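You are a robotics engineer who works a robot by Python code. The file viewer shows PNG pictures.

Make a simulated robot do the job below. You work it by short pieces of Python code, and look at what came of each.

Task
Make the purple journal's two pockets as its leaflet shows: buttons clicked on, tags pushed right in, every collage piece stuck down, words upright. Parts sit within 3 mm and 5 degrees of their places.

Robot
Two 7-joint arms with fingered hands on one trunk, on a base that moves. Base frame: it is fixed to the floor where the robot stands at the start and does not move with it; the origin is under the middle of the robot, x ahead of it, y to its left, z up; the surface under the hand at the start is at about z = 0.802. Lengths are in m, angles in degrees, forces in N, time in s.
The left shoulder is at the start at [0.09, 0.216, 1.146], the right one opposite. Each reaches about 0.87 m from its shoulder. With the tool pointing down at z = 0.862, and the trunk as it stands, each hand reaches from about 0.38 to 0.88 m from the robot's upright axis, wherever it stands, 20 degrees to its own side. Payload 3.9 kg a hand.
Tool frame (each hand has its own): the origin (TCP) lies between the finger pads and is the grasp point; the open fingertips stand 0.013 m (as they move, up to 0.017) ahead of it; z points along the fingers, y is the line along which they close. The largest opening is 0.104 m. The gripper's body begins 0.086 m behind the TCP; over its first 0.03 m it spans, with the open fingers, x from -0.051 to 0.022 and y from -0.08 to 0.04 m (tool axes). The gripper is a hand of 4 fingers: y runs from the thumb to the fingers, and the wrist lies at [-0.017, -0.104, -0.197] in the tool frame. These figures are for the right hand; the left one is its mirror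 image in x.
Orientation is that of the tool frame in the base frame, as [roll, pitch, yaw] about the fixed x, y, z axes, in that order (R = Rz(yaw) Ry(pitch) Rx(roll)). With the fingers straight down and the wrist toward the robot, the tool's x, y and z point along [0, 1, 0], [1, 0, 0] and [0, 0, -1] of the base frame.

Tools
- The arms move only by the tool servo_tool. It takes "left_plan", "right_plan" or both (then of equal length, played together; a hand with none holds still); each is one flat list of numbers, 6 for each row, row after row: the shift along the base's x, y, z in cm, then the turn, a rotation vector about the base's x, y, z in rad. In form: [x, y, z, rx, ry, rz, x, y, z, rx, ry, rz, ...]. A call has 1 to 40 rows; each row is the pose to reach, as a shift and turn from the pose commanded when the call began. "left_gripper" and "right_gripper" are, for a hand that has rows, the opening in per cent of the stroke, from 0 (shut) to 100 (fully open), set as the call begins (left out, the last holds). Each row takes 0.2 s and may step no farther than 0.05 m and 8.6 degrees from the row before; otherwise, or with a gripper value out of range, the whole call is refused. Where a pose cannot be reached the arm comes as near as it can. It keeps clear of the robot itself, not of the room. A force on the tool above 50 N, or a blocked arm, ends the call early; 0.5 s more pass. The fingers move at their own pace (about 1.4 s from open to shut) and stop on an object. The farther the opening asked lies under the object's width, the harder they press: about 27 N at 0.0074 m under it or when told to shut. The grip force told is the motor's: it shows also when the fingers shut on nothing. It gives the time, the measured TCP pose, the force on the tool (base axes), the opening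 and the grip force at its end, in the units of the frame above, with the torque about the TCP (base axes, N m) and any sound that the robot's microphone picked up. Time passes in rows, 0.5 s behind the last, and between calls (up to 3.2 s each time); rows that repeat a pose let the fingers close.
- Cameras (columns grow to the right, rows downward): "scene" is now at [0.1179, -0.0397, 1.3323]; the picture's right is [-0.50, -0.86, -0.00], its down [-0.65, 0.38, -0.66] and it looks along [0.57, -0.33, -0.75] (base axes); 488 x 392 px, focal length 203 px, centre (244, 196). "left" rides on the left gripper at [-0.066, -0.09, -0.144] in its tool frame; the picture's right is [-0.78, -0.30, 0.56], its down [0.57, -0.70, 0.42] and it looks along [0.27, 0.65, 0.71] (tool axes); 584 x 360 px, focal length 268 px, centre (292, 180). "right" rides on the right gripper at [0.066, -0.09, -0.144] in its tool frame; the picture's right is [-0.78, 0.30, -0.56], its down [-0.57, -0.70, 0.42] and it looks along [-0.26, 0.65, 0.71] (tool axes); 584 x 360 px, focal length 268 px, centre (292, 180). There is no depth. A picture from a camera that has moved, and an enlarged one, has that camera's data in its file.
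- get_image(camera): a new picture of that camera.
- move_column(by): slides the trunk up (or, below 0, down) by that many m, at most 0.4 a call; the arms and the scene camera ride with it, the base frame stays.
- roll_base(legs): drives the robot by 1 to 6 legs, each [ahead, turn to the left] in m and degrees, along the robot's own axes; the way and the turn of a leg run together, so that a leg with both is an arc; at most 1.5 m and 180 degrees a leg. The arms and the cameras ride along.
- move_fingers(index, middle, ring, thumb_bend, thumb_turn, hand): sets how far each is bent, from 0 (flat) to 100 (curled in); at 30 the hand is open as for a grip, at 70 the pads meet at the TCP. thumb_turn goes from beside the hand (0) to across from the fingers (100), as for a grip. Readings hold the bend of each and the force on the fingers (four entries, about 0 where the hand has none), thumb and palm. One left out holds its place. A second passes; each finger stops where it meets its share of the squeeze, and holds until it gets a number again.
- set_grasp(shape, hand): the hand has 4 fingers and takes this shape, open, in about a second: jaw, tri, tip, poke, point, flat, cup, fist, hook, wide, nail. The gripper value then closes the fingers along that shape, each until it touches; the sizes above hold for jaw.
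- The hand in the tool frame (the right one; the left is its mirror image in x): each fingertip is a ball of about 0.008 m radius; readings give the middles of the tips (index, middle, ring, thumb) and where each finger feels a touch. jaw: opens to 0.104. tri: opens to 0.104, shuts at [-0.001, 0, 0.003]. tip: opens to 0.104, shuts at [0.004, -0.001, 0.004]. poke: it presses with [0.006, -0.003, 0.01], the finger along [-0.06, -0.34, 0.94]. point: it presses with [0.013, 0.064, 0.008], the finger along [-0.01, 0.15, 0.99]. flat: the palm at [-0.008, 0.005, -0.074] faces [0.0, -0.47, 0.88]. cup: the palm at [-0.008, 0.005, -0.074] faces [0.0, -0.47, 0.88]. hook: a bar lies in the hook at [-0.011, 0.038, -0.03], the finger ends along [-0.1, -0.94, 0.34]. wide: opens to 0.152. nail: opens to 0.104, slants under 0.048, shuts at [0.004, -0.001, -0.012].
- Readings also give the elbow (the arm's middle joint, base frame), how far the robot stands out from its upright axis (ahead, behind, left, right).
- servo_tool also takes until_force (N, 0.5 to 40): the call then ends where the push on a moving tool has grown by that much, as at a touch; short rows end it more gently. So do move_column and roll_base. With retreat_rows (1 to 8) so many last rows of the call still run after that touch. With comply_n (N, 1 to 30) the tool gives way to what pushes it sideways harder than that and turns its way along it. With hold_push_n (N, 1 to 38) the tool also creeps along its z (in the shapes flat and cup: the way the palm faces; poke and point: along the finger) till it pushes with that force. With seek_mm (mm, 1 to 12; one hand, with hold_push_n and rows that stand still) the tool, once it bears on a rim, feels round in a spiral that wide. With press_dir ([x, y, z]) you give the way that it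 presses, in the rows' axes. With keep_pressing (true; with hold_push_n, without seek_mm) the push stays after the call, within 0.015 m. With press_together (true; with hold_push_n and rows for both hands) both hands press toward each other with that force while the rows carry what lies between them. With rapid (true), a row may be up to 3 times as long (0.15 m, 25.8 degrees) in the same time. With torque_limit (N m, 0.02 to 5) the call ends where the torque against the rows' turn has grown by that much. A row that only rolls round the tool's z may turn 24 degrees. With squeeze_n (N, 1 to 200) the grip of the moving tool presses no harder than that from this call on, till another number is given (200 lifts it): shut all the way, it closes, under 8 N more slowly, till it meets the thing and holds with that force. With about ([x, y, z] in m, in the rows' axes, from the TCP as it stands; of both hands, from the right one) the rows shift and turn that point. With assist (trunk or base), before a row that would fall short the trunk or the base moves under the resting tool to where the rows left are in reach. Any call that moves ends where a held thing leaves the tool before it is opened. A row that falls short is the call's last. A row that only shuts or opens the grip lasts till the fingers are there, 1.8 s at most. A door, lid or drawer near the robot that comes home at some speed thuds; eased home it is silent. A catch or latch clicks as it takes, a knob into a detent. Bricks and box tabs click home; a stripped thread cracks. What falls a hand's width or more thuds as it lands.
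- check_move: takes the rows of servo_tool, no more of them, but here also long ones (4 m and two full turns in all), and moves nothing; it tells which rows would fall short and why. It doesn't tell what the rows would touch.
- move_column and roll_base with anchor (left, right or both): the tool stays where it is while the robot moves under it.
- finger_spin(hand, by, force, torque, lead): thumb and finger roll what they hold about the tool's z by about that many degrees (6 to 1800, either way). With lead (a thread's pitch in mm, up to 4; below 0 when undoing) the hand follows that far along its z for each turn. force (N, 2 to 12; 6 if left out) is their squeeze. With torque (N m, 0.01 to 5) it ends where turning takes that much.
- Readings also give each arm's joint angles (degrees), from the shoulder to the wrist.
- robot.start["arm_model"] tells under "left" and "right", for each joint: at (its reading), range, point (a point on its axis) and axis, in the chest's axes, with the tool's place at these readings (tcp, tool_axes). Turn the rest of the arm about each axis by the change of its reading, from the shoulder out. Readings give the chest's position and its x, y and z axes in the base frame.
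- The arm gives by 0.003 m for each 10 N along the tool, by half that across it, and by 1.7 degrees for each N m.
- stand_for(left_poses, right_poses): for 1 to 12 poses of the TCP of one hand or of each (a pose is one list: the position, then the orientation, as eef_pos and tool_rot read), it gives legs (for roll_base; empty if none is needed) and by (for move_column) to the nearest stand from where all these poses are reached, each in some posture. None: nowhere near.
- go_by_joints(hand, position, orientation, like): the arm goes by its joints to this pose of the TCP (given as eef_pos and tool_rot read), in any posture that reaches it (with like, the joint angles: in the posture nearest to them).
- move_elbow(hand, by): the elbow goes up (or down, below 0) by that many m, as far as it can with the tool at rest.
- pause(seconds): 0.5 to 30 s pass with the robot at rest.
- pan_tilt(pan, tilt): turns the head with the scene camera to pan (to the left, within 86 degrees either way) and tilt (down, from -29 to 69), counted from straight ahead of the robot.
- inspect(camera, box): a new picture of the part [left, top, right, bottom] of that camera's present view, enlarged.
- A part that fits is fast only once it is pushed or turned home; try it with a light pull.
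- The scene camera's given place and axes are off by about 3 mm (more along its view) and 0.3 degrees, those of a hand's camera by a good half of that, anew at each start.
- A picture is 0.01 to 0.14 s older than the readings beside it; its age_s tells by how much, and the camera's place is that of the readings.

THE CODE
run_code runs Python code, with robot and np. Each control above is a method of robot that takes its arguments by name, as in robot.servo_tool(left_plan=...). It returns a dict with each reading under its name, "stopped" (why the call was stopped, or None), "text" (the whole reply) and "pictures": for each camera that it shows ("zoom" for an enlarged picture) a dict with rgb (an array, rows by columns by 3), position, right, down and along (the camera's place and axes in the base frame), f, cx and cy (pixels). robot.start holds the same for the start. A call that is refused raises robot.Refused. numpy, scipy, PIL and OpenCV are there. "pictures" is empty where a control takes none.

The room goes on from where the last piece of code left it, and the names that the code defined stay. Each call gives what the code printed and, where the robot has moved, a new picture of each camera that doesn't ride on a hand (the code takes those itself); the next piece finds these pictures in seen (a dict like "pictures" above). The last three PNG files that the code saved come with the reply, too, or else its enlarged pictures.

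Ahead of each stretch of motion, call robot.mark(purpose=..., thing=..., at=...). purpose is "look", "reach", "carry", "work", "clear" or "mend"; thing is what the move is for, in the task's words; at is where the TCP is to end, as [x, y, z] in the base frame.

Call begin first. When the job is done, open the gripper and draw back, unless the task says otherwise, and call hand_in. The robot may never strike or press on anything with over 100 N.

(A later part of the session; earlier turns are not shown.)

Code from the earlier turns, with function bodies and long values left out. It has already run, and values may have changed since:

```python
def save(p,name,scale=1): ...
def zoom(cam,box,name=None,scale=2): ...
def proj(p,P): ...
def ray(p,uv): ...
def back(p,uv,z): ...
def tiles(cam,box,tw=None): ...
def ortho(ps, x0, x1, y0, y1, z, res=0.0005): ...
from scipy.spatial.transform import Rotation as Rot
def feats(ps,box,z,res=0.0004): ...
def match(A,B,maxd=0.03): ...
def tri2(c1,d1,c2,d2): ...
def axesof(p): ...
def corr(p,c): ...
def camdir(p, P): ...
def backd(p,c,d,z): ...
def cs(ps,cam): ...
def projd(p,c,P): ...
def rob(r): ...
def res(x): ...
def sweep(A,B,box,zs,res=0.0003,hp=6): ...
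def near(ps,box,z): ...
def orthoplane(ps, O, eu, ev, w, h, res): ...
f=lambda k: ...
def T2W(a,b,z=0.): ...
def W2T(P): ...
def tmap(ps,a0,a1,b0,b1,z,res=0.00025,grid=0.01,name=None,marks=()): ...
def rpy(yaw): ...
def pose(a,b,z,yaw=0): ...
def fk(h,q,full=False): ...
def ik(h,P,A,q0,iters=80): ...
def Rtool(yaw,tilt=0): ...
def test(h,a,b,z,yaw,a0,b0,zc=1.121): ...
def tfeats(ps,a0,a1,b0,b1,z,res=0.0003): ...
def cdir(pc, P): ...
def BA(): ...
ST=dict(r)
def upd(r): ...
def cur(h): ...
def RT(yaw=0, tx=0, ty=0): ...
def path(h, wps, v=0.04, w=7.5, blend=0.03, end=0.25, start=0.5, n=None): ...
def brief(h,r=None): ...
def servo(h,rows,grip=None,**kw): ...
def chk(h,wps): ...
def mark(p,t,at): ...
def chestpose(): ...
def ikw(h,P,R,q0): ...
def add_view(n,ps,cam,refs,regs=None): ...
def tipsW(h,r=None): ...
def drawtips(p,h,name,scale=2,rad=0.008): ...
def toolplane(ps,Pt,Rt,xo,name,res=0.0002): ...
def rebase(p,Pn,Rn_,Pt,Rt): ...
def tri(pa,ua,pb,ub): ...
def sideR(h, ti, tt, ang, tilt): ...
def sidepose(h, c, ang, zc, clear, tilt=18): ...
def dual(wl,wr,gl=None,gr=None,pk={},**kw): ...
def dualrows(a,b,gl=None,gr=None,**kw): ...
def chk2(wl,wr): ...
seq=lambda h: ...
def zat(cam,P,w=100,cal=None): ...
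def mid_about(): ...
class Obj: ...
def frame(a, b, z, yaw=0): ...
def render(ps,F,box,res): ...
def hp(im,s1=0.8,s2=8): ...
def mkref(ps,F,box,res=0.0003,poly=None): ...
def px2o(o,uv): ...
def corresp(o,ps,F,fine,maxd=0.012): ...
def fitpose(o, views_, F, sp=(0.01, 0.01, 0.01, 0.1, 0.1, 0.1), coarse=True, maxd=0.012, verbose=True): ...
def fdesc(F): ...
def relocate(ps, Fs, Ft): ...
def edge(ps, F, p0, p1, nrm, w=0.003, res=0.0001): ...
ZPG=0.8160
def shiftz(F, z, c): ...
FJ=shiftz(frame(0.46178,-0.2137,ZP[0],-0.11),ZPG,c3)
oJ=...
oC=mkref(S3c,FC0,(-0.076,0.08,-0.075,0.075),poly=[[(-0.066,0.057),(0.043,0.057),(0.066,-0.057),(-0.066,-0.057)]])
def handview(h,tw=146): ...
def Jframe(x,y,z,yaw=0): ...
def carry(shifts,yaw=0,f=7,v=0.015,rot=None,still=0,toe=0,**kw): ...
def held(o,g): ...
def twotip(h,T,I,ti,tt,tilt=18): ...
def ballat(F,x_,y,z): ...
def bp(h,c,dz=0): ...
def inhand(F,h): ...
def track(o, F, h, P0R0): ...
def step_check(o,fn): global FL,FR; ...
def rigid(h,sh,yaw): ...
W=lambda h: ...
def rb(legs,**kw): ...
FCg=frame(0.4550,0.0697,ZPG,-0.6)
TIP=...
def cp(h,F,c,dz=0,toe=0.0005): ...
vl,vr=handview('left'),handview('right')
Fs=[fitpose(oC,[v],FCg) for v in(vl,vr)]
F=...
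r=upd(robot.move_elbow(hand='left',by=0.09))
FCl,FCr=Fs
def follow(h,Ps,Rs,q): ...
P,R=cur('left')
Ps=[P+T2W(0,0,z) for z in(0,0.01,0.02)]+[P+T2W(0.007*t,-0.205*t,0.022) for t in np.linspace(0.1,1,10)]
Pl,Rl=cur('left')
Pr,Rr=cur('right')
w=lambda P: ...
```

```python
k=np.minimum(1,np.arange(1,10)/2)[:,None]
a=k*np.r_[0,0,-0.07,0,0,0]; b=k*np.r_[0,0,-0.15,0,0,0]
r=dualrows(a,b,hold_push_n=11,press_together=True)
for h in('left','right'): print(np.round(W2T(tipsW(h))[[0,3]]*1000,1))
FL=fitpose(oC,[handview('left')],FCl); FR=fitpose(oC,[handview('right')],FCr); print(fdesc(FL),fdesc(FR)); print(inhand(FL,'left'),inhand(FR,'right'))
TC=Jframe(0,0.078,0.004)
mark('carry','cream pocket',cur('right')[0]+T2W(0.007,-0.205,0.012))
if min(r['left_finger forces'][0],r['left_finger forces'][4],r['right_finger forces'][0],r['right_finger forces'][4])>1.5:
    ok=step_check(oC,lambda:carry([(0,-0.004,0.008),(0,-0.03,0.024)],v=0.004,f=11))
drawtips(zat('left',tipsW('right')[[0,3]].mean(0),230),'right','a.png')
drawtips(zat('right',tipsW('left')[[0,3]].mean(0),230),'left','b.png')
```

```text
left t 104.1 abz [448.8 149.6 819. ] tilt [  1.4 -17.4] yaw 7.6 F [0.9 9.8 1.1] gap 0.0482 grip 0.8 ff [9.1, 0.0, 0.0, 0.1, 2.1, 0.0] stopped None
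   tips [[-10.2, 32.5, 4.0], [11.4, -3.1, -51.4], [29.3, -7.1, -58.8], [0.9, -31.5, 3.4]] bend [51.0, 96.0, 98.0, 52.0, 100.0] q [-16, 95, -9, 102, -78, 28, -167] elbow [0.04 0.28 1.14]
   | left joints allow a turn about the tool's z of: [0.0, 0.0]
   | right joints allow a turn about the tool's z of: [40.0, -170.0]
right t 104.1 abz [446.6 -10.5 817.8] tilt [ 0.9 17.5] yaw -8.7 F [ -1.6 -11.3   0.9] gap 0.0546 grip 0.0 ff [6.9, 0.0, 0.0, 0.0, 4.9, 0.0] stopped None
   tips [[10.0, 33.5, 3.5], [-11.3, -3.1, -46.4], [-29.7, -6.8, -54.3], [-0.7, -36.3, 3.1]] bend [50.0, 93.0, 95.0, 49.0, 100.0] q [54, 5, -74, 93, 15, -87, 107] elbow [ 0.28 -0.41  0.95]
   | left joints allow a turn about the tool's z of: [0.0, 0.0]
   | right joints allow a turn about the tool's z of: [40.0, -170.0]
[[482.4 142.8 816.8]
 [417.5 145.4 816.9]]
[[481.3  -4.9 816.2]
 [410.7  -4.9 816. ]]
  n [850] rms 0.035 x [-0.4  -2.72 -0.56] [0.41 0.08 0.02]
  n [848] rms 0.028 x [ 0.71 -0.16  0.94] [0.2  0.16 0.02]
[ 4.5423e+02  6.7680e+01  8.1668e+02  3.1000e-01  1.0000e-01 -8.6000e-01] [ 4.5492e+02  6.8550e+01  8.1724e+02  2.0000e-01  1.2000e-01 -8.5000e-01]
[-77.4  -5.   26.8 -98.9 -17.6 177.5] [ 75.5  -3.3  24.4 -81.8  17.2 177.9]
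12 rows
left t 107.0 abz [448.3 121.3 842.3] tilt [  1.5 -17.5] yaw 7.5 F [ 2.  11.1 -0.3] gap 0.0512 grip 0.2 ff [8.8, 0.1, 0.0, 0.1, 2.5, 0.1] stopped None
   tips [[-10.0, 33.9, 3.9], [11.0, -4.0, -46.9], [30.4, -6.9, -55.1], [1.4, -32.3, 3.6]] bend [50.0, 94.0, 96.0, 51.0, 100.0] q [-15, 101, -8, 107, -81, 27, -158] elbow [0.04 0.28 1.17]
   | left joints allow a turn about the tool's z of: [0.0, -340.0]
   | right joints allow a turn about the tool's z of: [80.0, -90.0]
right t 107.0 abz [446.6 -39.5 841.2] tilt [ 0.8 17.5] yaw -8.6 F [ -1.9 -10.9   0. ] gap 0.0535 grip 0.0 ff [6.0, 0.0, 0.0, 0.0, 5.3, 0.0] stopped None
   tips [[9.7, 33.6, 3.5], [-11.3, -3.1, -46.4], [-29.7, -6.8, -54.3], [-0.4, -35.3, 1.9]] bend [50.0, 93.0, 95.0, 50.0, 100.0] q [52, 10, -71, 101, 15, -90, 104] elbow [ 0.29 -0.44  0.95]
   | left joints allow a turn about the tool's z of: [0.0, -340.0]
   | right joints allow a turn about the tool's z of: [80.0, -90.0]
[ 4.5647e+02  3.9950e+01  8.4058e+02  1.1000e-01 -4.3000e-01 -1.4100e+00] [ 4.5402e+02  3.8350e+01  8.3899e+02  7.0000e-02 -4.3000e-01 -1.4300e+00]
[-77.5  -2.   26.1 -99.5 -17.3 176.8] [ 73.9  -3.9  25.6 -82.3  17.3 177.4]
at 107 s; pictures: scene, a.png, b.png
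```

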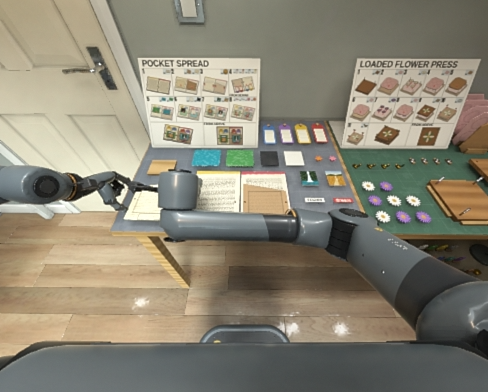

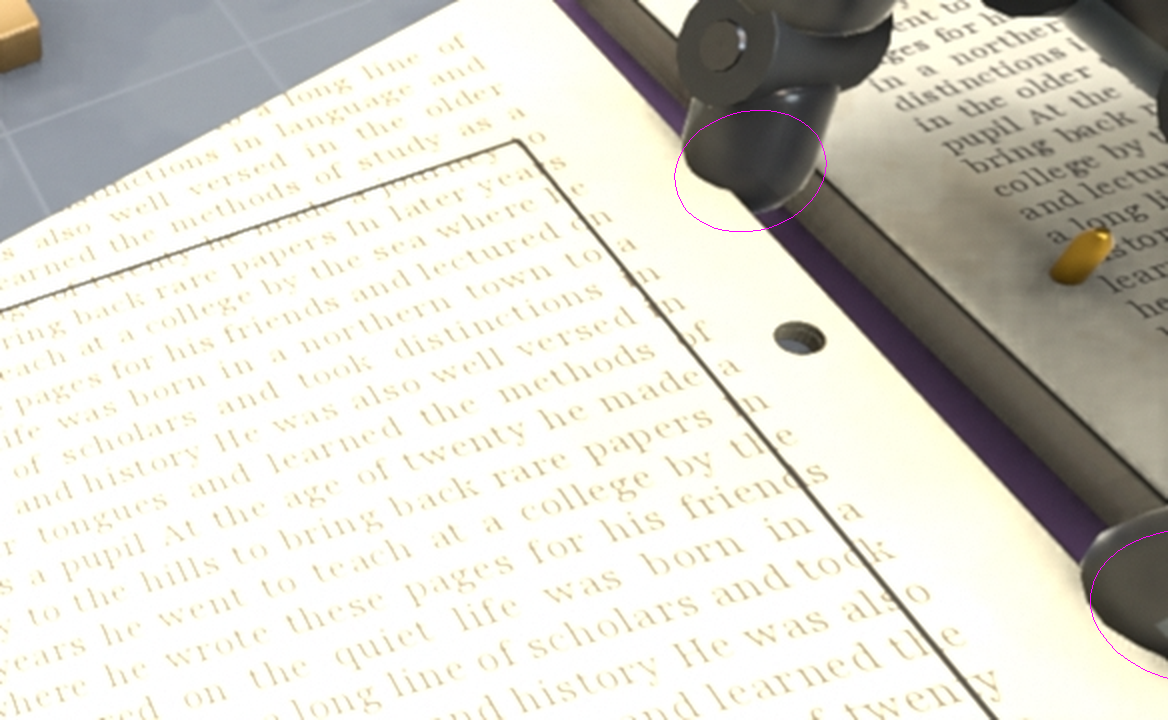

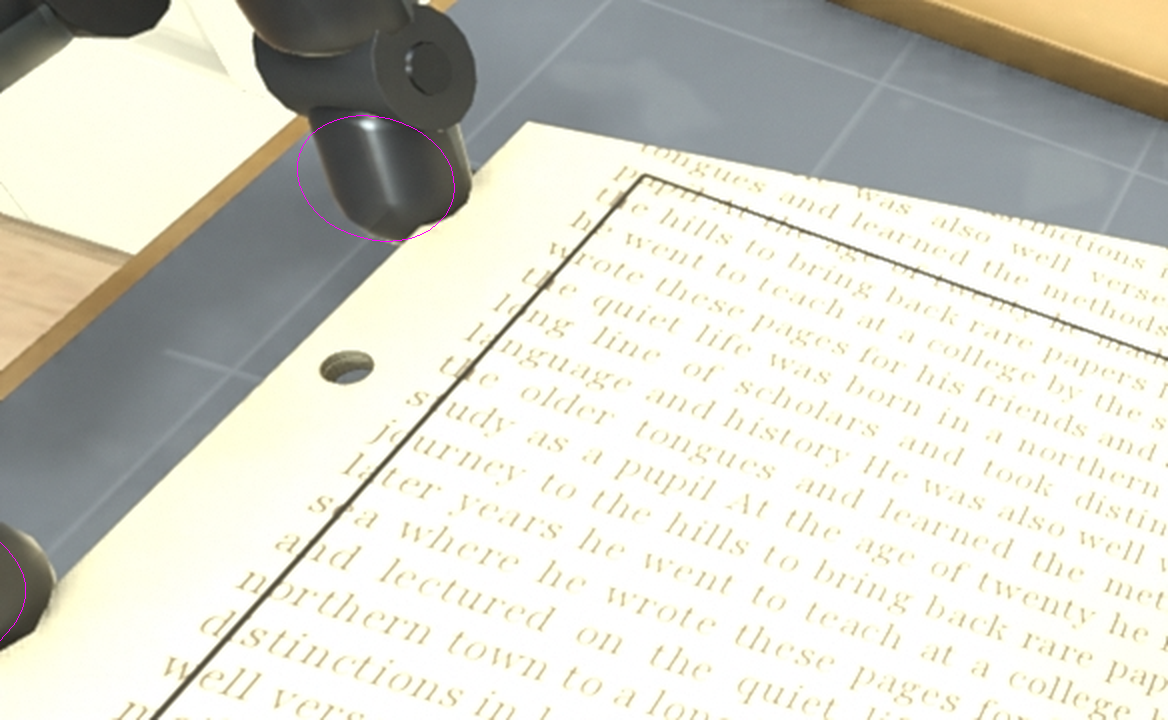

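```python
d=(fdesc(TC)-(fdesc(FL)+fdesc(FR))/2); print(d)
ok=step_check(oC,lambda:carry([(d[0]/1000,d[1]/1000,-0.002)],yaw=d[5],v=0.006,f=11,rot=(d[3],d[4],0)))
save(robot.get_image(camera='left')['pictures']['left'],'a.png',2)
save(robot.get_image(camera='right')['pictures']['right'],'b.png',2)
if ok: hb=held(oC,FL); print(hb-fdesc(TC))
```

```text
[ 7.2150e+00 -1.7483e+02 -1.9785e+01 -9.0000e-02  4.3000e-01  1.3100e+00]
32 rows
left t 113.9 abz [455.9 -54.8 840.3] tilt [  1.6 -17.4] yaw 8.8 F [ 0.6 12.4  0.8] gap 0.0514 grip 0.7 ff [8.7, 0.0, 0.0, 0.0, 2.8, 0.0] stopped None
   tips [[-10.0, 33.9, 3.9], [11.0, -4.0, -46.9], [30.4, -6.9, -55.1], [1.9, -33.1, 2.9]] bend [50.0, 94.0, 96.0, 50.0, 100.0] q [20, 74, -27, 122, -126, 59, -117] elbow [0.13 0.26 1.05]
   | left joints allow a turn about the tool's z of: [30.0, -320.0]
   | right joints allow a turn about the tool's z of: [40.0, -70.0]
right t 113.9 abz [ 457.  -216.1  838.4] tilt [ 1.4 17.4] yaw -7.4 F [ -0.9 -11.7   0.2] gap 0.055 grip 0.0 ff [8.3, 0.0, 0.1, 0.1, 3.2, 0.1] stopped None
   tips [[9.6, 34.3, 5.6], [-11.3, -3.1, -46.4], [-29.7, -6.8, -54.3], [-0.1, -35.9, 3.5]] bend [49.0, 93.0, 95.0, 48.0, 100.0] q [36, 39, -60, 126, 17, -85, 93] elbow [ 0.23 -0.59  0.95]
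   | left joints allow a turn about the tool's z of: [30.0, -320.0]
   | right joints allow a turn about the tool's z of: [40.0, -70.0]
[ 4.6331e+02 -1.3625e+02  8.3793e+02  2.3000e-01 -1.5700e+00 -1.7000e-01] [ 4.6179e+02 -1.3645e+02  8.3703e+02  1.7000e-01 -1.3600e+00 -2.3000e-01]
[-77.2  -4.5  26.7 -99.9 -17.2 175.3] [ 75.6  -4.9  25.2 -82.   16.9 176. ]
  n [33] rms 0.073 x [-0.14 -0.38  1.7 ] [ 0.11 -0.01  0.22]
  n [851] rms 0.031 x [ 0.39  0.41 -1.86] [-0.11  0.01 -0.22]
left [ 4.6375e+02 -1.3584e+02  8.3609e+02  1.2000e-01 -1.5500e+00 -3.8000e-01]
  n [21] rms 0.116 x [-2.06 -0.53  0.24] [-0.06 -0.23 -0.06]
  n [849] rms 0.026 x [ 0.51  0.3  -1.08] [ 0.    0.44 -0.  ]
right [ 4.6385e+02 -1.3595e+02  8.3686e+02  2.3000e-01 -1.1300e+00 -1.7000e-01]
[ 1.34  -0.215 16.475  0.175 -1.34  -0.165]
at 114 s; pictures: scene, a.png, b.png
```

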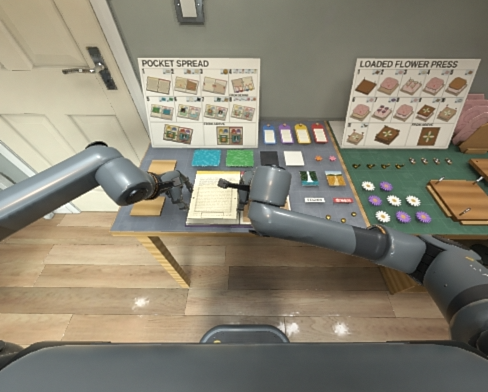

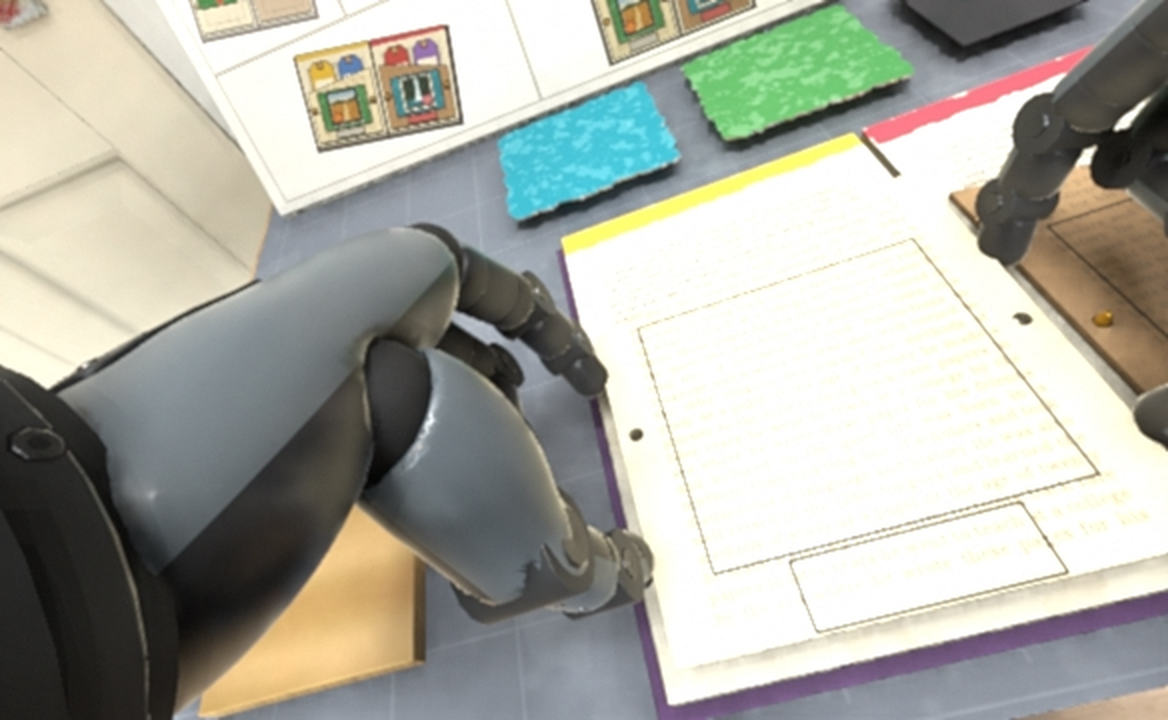

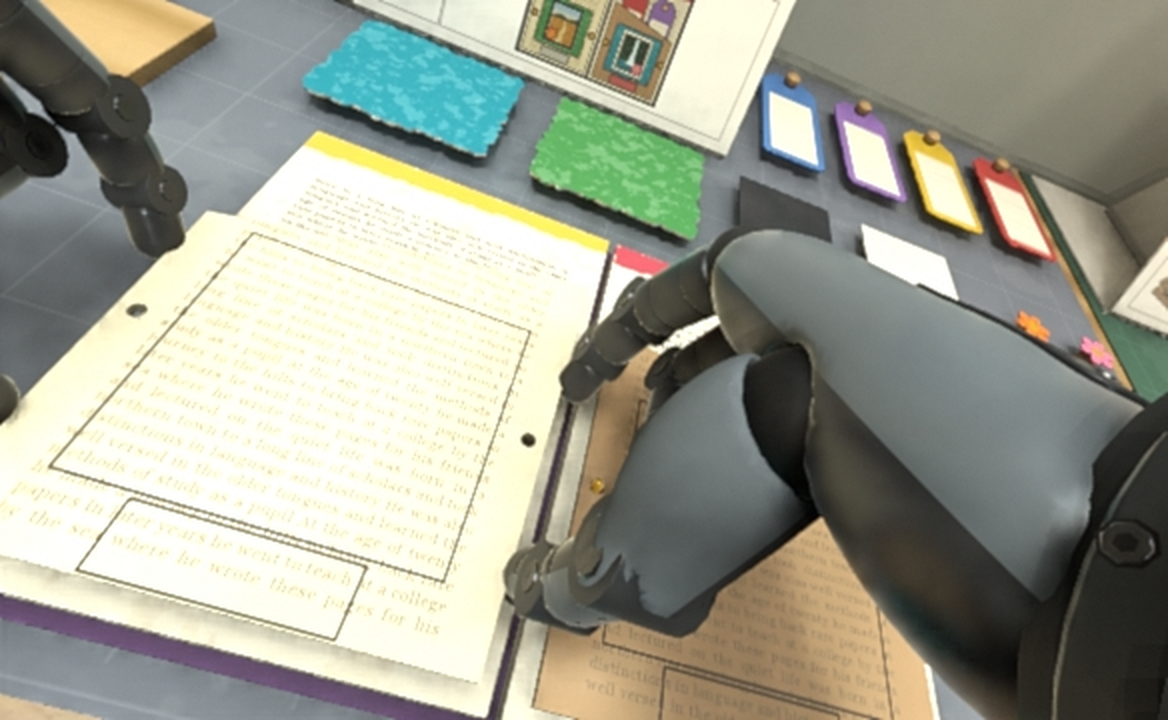

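```python
e=fdesc(TC)-hb
ok=step_check(oC,lambda:carry([(e[0]/1000,e[1]/1000,-0.0065)],yaw=e[5],rot=(0,1.0,0),v=0.003,f=11,still=1))
hb=held(oC,FL); print(hb-fdesc(TC))
save(zat('left',Jframe(0,0.141,0.012)[0],98),'a.png',2); save(zat('right',Jframe(0,0.015,0.012)[0],98),'b.png',2)
```

```text
5 rows
left t 115.1 abz [454.2 -54.1 834.6] tilt [  2.4 -17.4] yaw 9.1 F [ 1.3 11.8 -0.1] gap 0.0514 grip 0.7 ff [8.2, 0.0, 0.1, 0.0, 3.0, 0.0] stopped None
   tips [[-10.0, 33.9, 3.9], [11.0, -4.0, -46.9], [30.4, -6.9, -55.1], [1.9, -33.1, 2.9]] bend [50.0, 94.0, 96.0, 50.0, 100.0] q [20, 74, -28, 122, -126, 59, -116] elbow [0.13 0.26 1.05]
   | left joints allow a turn about the tool's z of: [30.0, -320.0]
   | right joints allow a turn about the tool's z of: [80.0, -70.0]
right t 115.1 abz [ 454.8 -214.7  832.8] tilt [ 2.6 17.3] yaw -7.6 F [ -0.  -11.1  -0.6] gap 0.0543 grip 0.1 ff [7.7, 0.0, 0.0, 0.0, 3.5, 0.1] stopped None
   tips [[10.3, 34.2, 3.7], [-11.3, -3.1, -46.4], [-29.7, -6.8, -54.3], [-0.1, -35.9, 3.5]] bend [50.0, 93.0, 95.0, 49.0, 100.0] q [36, 38, -60, 125, 18, -84, 93] elbow [ 0.23 -0.59  0.94]
   | left joints allow a turn about the tool's z of: [30.0, -320.0]
   | right joints allow a turn about the tool's z of: [80.0, -70.0]
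[ 4.6154e+02 -1.3674e+02  8.3173e+02 -4.9000e-01 -5.2000e-01 -2.5000e-01] [ 4.6175e+02 -1.3660e+02  8.3018e+02 -5.3000e-01 -5.9000e-01 -2.3000e-01]
[ -78.2   -5.    27.5 -100.2  -16.5  175.7] [ 74.1  -2.6  25.8 -81.8  17.5 175.4]
  n [46] rms 0.101 x [-0.43 -1.12  1.56] [0.06 0.14 0.08]
  n [851] rms 0.028 x [ 0.49  1.15 -1.64] [-0.06 -0.15 -0.08]
left [ 4.6205e+02 -1.3560e+02  8.3008e+02 -5.5000e-01 -6.7000e-01 -3.3000e-01]
  n [34] rms 0.089 x [ 0.53 -1.39 -0.52] [0.13 0.09 0.27]
  n [850] rms 0.027 x [ 0.    1.57 -1.19] [-0.16 -0.15 -0.24]
right [ 4.6156e+02 -1.3517e+02  8.3053e+02 -6.6000e-01 -6.7000e-01 -4.9000e-01]
[-0.655  0.295 10.305 -0.605 -0.67  -0.3  ]
at 115 s; pictures: scene, a.png, b.png
```

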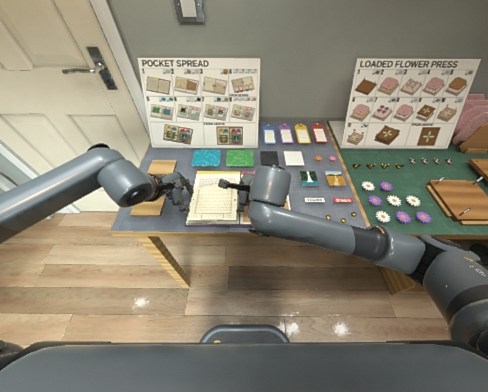

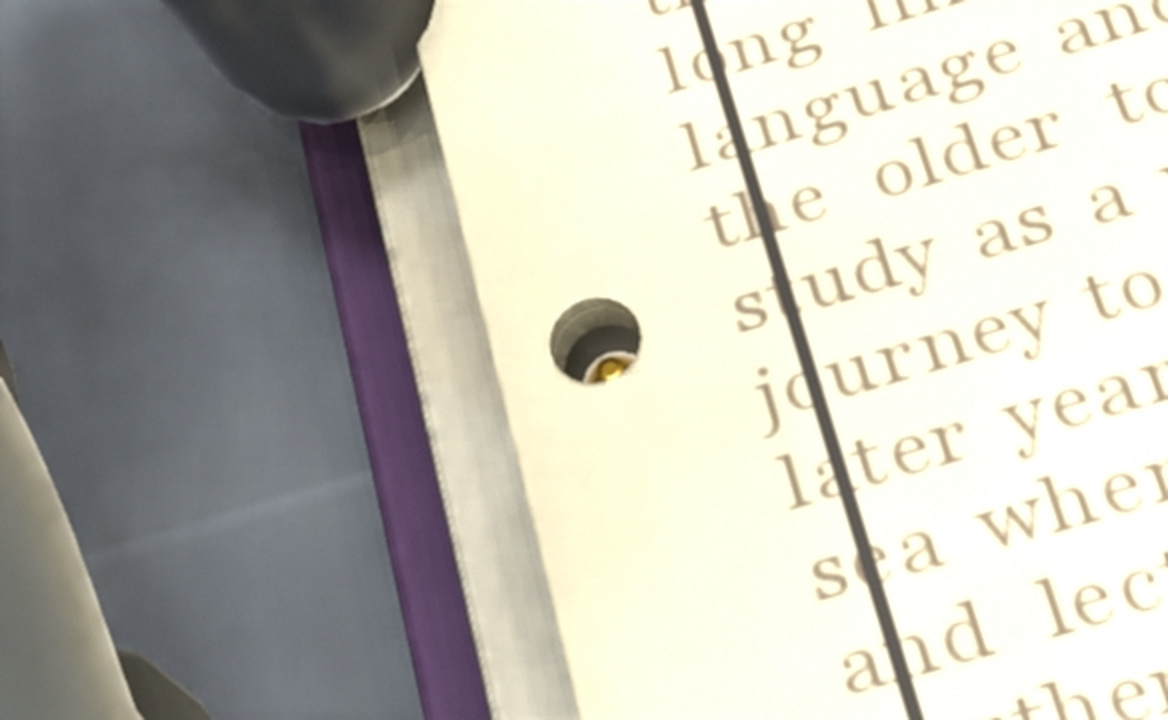

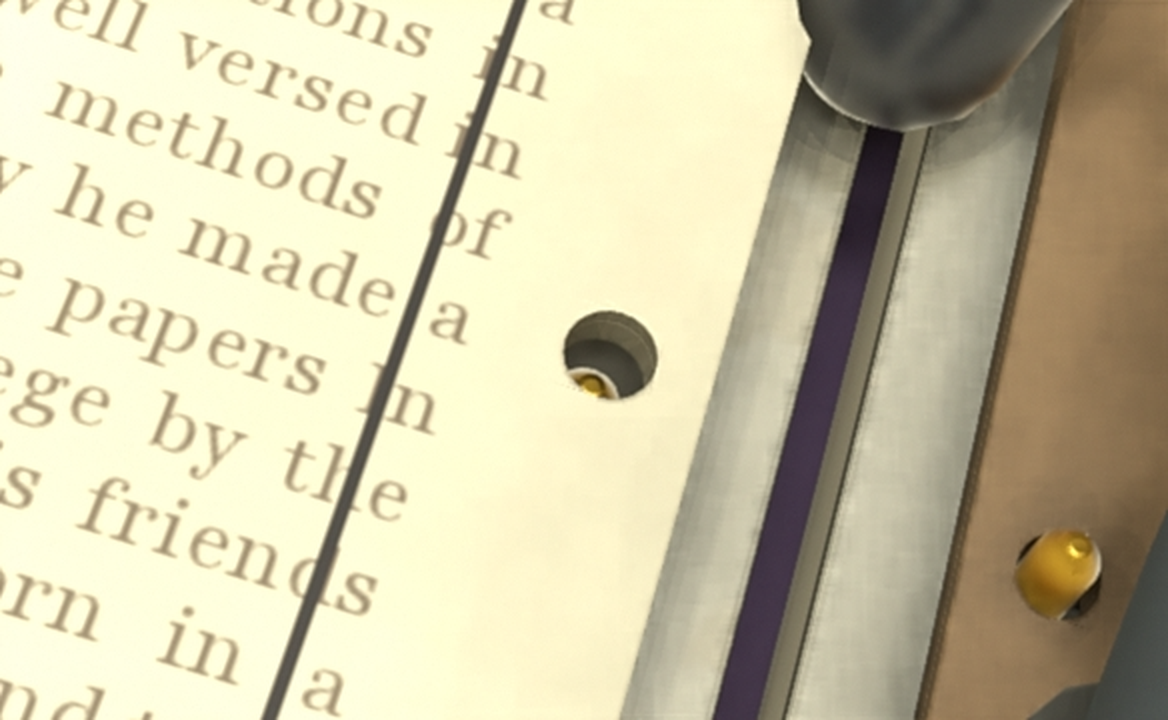

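```python
ok=step_check(oC,lambda:carry([(0.0005,-0.0002,-0.005)],yaw=0.2,rot=(0.3,0,0),v=0.0015,f=7,still=1))
hb=held(oC,FL); e=hb-fdesc(TC); print(e)
save(zat('left',Jframe(0,0.141,0.009)[0],98),'a.png',2); save(zat('right',Jframe(0,0.015,0.009)[0],98),'b.png',2)
```

```text
7 rows
left t 116.8 abz [454.2 -54.4 829.6] tilt [  2.4 -17.6] yaw 9.1 F [ 1.2  7.  -0.2] gap 0.0519 grip 0.5 ff [5.9, 0.0, 0.0, 0.1, 2.0, 0.1] stopped None
   tips [[-10.0, 33.9, 3.9], [11.0, -4.0, -46.9], [30.4, -6.9, -55.1], [2.7, -33.8, 2.8]] bend [50.0, 94.0, 96.0, 50.0, 100.0] q [20, 74, -28, 121, -126, 58, -117] elbow [0.12 0.26 1.05]
   | left joints allow a turn about the tool's z of: [30.0, -320.0]
   | right joints allow a turn about the tool's z of: [80.0, -70.0]
right t 116.8 abz [ 454.7 -215.4  828.8] tilt [ 2.5 17.8] yaw -7.0 F [-0.8 -8.   2. ] gap 0.0537 grip 0.0 ff [7.0, 0.0, 0.0, 0.0, 2.2, 0.0] stopped None
   tips [[10.3, 34.2, 3.7], [-11.3, -3.1, -46.4], [-29.7, -6.8, -54.3], [-0.1, -35.9, 3.5]] bend [50.0, 93.0, 95.0, 50.0, 100.0] q [35, 39, -60, 125, 18, -83, 92] elbow [ 0.22 -0.6   0.94]
   | left joints allow a turn about the tool's z of: [30.0, -320.0]
   | right joints allow a turn about the tool's z of: [80.0, -70.0]
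[ 4.6257e+02 -1.3704e+02  8.2715e+02 -3.4000e-01 -3.1000e-01  1.0000e-02] [ 4.6169e+02 -1.3691e+02  8.2507e+02 -2.4000e-01 -3.5000e-01 -6.0000e-02]
[-78.4  -3.9  27.3 -99.9 -16.9 175.8] [ 74.   -1.7  27.5 -82.3  17.8 175.9]
  n [45] rms 0.082 x [ 0.82 -0.92  1.42] [-0.1   0.09 -0.02]
  n [851] rms 0.027 x [-0.87  0.91 -1.27] [ 0.1  -0.09  0.02]
left [ 4.6171e+02 -1.3613e+02  8.2587e+02 -2.4000e-01 -3.9000e-01  3.0000e-02]
  n [36] rms 0.051 x [-0.07 -0.94 -0.99] [ 0.   -0.08 -0.05]
  n [850] rms 0.028 x [-0.87  1.08 -1.08] [ 0.1   0.03 -0.03]
right [ 4.6170e+02 -1.3597e+02  8.2606e+02 -2.5000e-01 -2.7000e-01 -1.0000e-02]
[-0.755 -0.37   5.965 -0.245 -0.33   0.12 ]
at 117 s; pictures: scene, a.png, b.png
```

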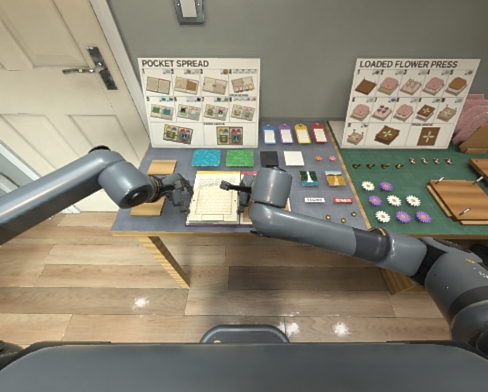

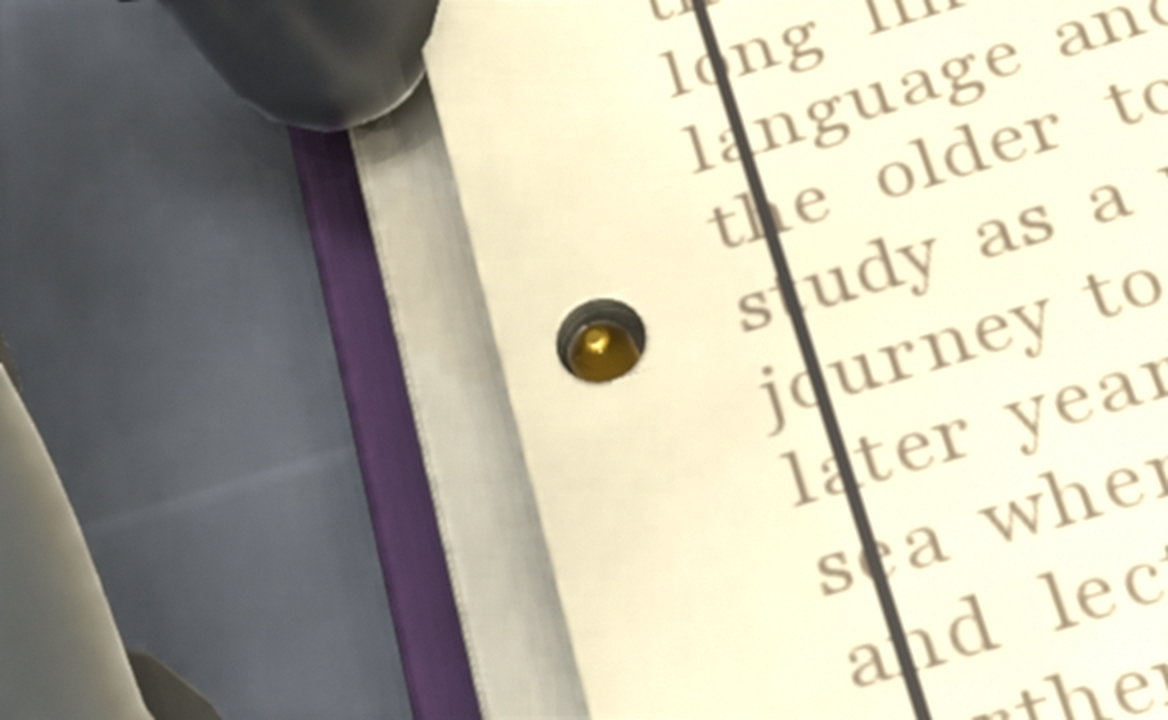

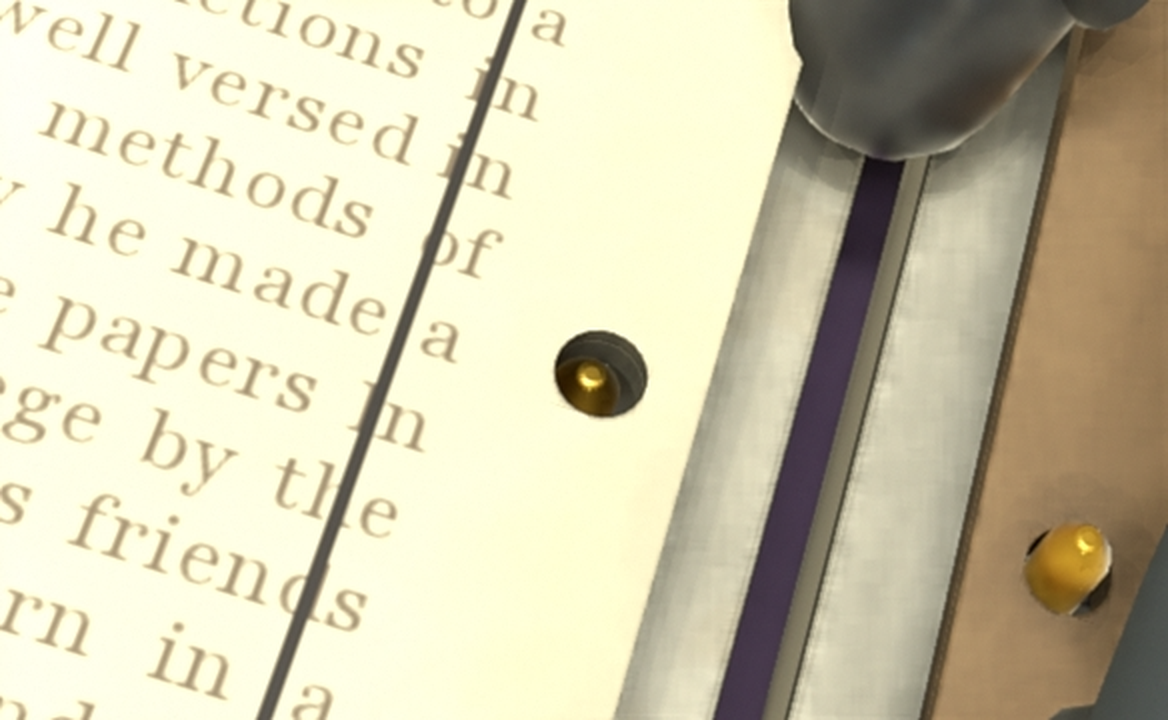

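```python
mark('clear','cream pocket',cur('right')[0]+T2W(0,-0.003,0.04))
k=np.array([0.15,0.3,0.5,0.75,1,1])[:,None]
r=dualrows(k*np.r_[T2W(0,0.5,0.0),0,0,0],k*np.r_[T2W(0,-0.35,0.05),0,0,0])
vr=handview('right'); Fj=fitpose(oJ,[vr],FJ,sp=(.002,.002,.002,.004,.004,.004)); FC=fitpose(oC,[relocate(vr,Fj,FJ)],TC); e=fdesc(FC)-fdesc(TC); print(e)
if abs(e[2])<1:
    Pl,Rl=cur('left'); Pr,Rr=cur('right')
    dual([(Pl+T2W(0,0.003,0.04),None),(T2W(0.47,0.09,0.93),RT(5))],[(Pr+T2W(0,0,0.04),None),(T2W(0.43,-0.36,0.885),RT(0))],pk=dict(v=0.03,blend=0.02,start=0.3))
    r=upd(robot.set_grasp(shape='nail',hand='right')); brief('right',r)
vs=cs(tiles('scene',[175,160,375,235]),'scene'); vr=handview('right')
tmap(vs,0.37,0.61,-0.60,-0.04,0.820,res=0.0004,name='a.png',grid=0.02)
tmap(cs(tiles('right',[200,180,450,360],tw=146),'right'),0.37,0.47,-0.58,-0.38,0.809,res=0.0002,name='b.png')
```

```text
left t 118.4 abz [452.9 -51.6 830.7] tilt [  2.6 -17.6] yaw 8.5 F [ 0.3  0.7 -1. ] gap 0.0523 grip 0.0 ff [1.1, 0.1, 0.1, 0.1, 0.0, 0.0] stopped None
   tips [[-9.8, 32.8, 3.7], [11.0, -4.0, -46.9], [30.4, -6.9, -55.1], [0.7, -34.1, 3.1]] bend [50.0, 94.0, 96.0, 50.0, 100.0] q [20, 74, -28, 121, -126, 58, -118] elbow [0.12 0.26 1.05]
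   | left joints allow a turn about the tool's z of: [30.0, -320.0]
   | right joints allow a turn about the tool's z of: [80.0, -70.0]
right t 118.4 abz [ 454.1 -215.4  827.8] tilt [ 2.7 18.1] yaw -6.8 F [-0.5 -1.3  0.7] gap 0.0522 grip 0.0 ff [1.7, 0.0, 0.0, 0.1, 0.1, 0.1] stopped None
   tips [[9.6, 32.7, 4.5], [-11.3, -3.1, -46.4], [-29.7, -6.8, -54.3], [0.0, -35.4, 2.9]] bend [51.0, 93.0, 95.0, 52.0, 100.0] q [35, 39, -60, 126, 18, -82, 92] elbow [ 0.22 -0.59  0.94]
   | left joints allow a turn about the tool's z of: [30.0, -320.0]
   | right joints allow a turn about the tool's z of: [80.0, -70.0]
  n [37] rms 0.093 x [-0.73 -2.02 -0.01] [ 0.2  -0.13  0.26]
  n [852] rms 0.027 x [-0.25  0.64  4.59] [-0.16 -3.19  0.36]
[-0.25  0.64  4.59 -0.16 -3.19  0.36]
at 118 s; pictures: scene, a.png, b.png
```

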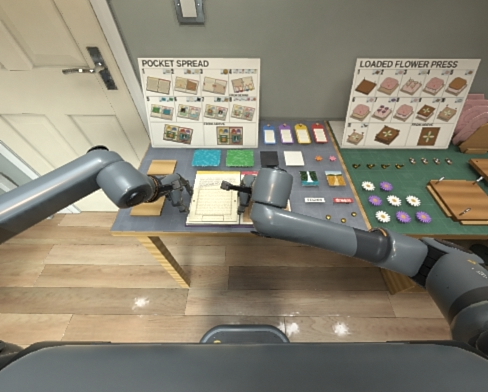

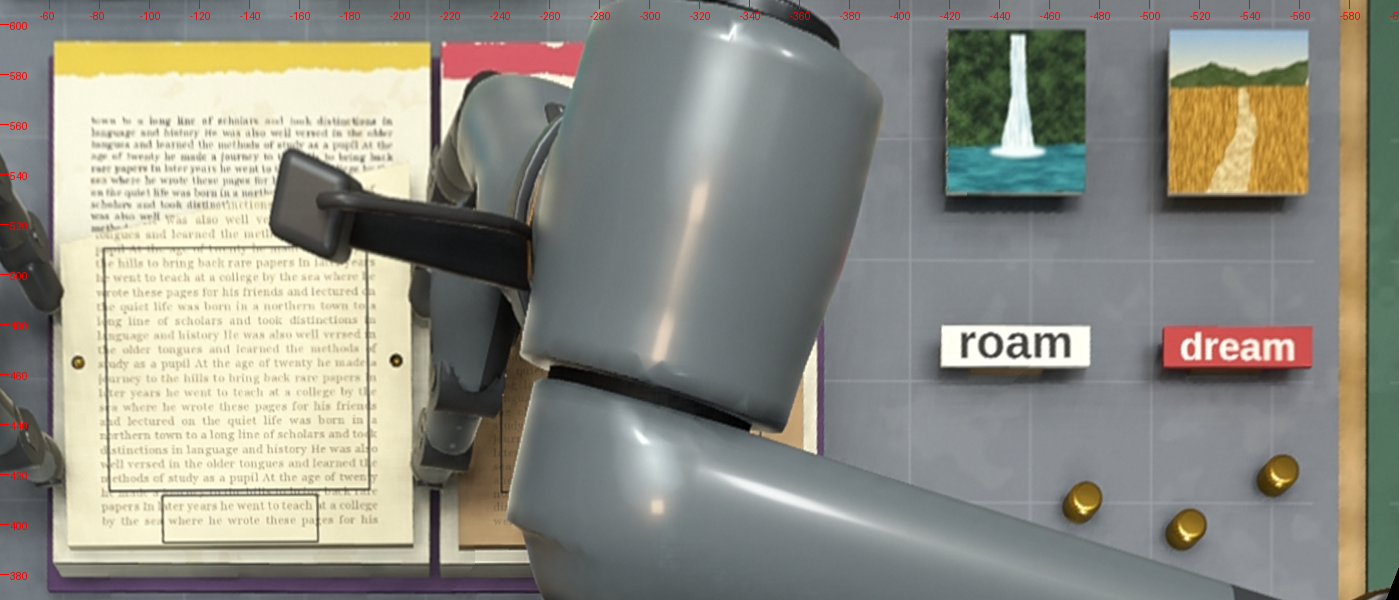

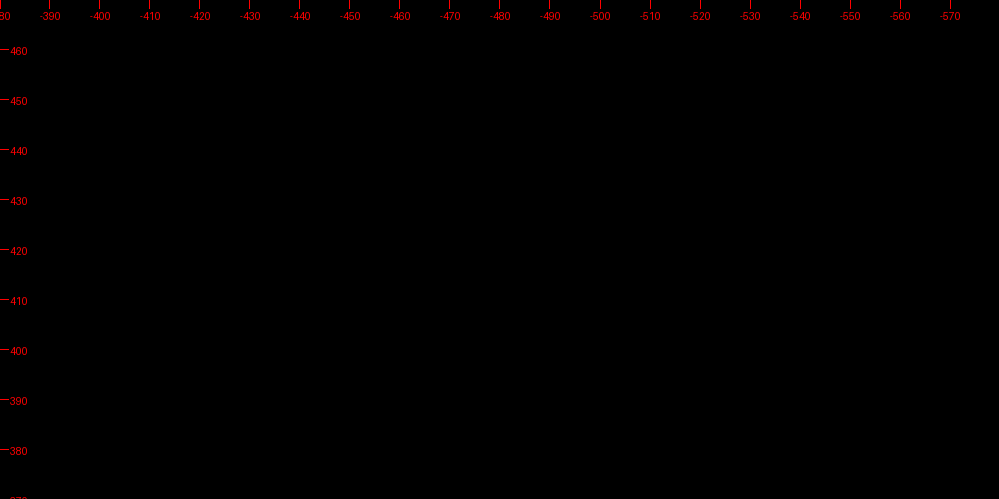

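```python
k=np.array([0.35,0.7,1,1])[:,None]
r=dualrows(k*np.r_[T2W(0,0.35,0.0),0,0,0],k*np.r_[T2W(0,-0.2,0.05),0,0,0])
vr=handview('right'); Fj=fitpose(oJ,[vr],FJ,sp=(.002,.002,.002,.004,.004,.004)); FC=fitpose(oC,[relocate(vr,Fj,FJ)],TC); e=fdesc(FC)-fdesc(TC); print(e)
if abs(e[2])<1:
    Pl,Rl=cur('left'); Pr,Rr=cur('right')
    dual([(Pl+T2W(0,0.003,0.04),None),(T2W(0.47,0.09,0.93),RT(5))],[(Pr+T2W(0,0,0.04),None),(T2W(0.43,-0.36,0.885),RT(0))],pk=dict(v=0.03,blend=0.02,start=0.3))
    r=upd(robot.set_grasp(shape='nail',hand='right')); brief('right',r)
vs=cs(tiles('scene',[175,160,375,235]),'scene'); vr=handview('right')
tmap(vs,0.37,0.61,-0.60,-0.04,0.820,res=0.0004,name='a.png',grid=0.02)
save(robot.get_image(camera='right')['pictures']['right'],'b.png',2)
```

```text
left t 119.7 abz [453.1 -48.  829. ] tilt [  2.6 -17.6] yaw 8.5 F [-1.2  1.3 -0.6] gap 0.0536 grip 0.0 ff [0.1, 0.1, 0.0, 0.0, 0.0, 0.1] stopped None
   tips [[-10.0, 34.0, 4.0], [11.0, -3.2, -46.2], [30.0, -6.9, -53.5], [0.0, -34.8, 3.4]] bend [49.0, 93.0, 95.0, 50.0, 100.0] q [19, 75, -28, 121, -125, 57, -118] elbow [0.12 0.26 1.05]
   | left joints allow a turn about the tool's z of: [30.0, -320.0]
   | right joints allow a turn about the tool's z of: [80.0, -70.0]
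right t 119.7 abz [ 454.2 -218.2  828.5] tilt [ 2.7 18. ] yaw -6.7 F [-0.1  0.2 -0.7] gap 0.0566 grip 0.1 ff [0.0, 0.0, 0.1, 0.1, 0.1, 0.1] stopped None
   tips [[9.4, 33.6, 3.6], [-11.3, -3.1, -46.4], [-29.7, -6.8, -54.3], [-0.8, -36.1, 3.6]] bend [50.0, 93.0, 95.0, 46.0, 100.0] q [35, 40, -60, 126, 18, -82, 92] elbow [ 0.22 -0.6   0.94]
   | left joints allow a turn about the tool's z of: [30.0, -320.0]
   | right joints allow a turn about the tool's z of: [80.0, -70.0]
  n [43] rms 0.098 x [-1.37  0.34  1.89] [-0.06 -0.1  -0.14]
  n [851] rms 0.027 x [ 0.1   0.02 -0.13] [0.08 0.11 0.57]
[ 0.11  0.03 -0.13  0.08  0.11  0.57]
left t 121.9 abz [470.1  88.2 929.7] tilt [ 0.1 -0. ] yaw 5.0 F [-0.2  0.7 -0.3] gap 0.0541 grip 0.0 ff [0.0, 0.0, 0.1, 0.0, 0.0, 0.0] stopped None
   tips [[-10.0, 34.0, 4.0], [11.0, -3.2, -46.2], [30.0, -6.9, -53.5], [0.0, -34.8, 3.4]] bend [49.0, 93.0, 95.0, 50.0, 100.0] q [16, 100, -16, 116, -104, 55, -139] elbow [0.07 0.28 1.17]
   | left joints allow a turn about the tool's z of: [10.0, -330.0]
   | right joints allow a turn about the tool's z of: [80.0, -250.0]
right t 121.9 abz [ 430.1 -359.5  884.3] tilt [ 0.3 -0.1] yaw -0.2 F [ 0.2  0.5 -0.5] gap 0.0566 grip 0.1 ff [0.0, 0.1, 0.0, 0.0, 0.0, 0.1] stopped None
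   tips [[9.4, 33.6, 3.6], [-11.3, -3.1, -46.4], [-29.7, -6.8, -54.3], [-0.8, -36.1, 3.6]] bend [50.0, 93.0, 95.0, 46.0, 100.0] q [31, 63, -48, 143, 29, -89, 76] elbow [ 0.18 -0.69  1.01]
   | left joints allow a turn about the tool's z of: [10.0, -330.0]
   | right joints allow a turn about the tool's z of: [80.0, -250.0]
right t 122.8 abz [ 430.  -359.3  884.4] tilt [ 0.3 -0.1] yaw -0.2 F [-0.5 -0.1  0. ] gap 0.0967 grip 0.0 ff [0.0, 0.0, 0.0, 0.0, 0.0, 0.1] stopped None
   tips [[11.9, 57.3, 3.1], [-11.3, -3.1, -46.4], [-29.7, -6.8, -54.3], [0.6, -58.5, 2.2]] bend [31.0, 93.0, 95.0, 34.0, 97.0] q [31, 63, -48, 143, 29, -89, 76] elbow [ 0.18 -0.69  1.02]
at 131 s; pictures: scene, a.png, b.png
```

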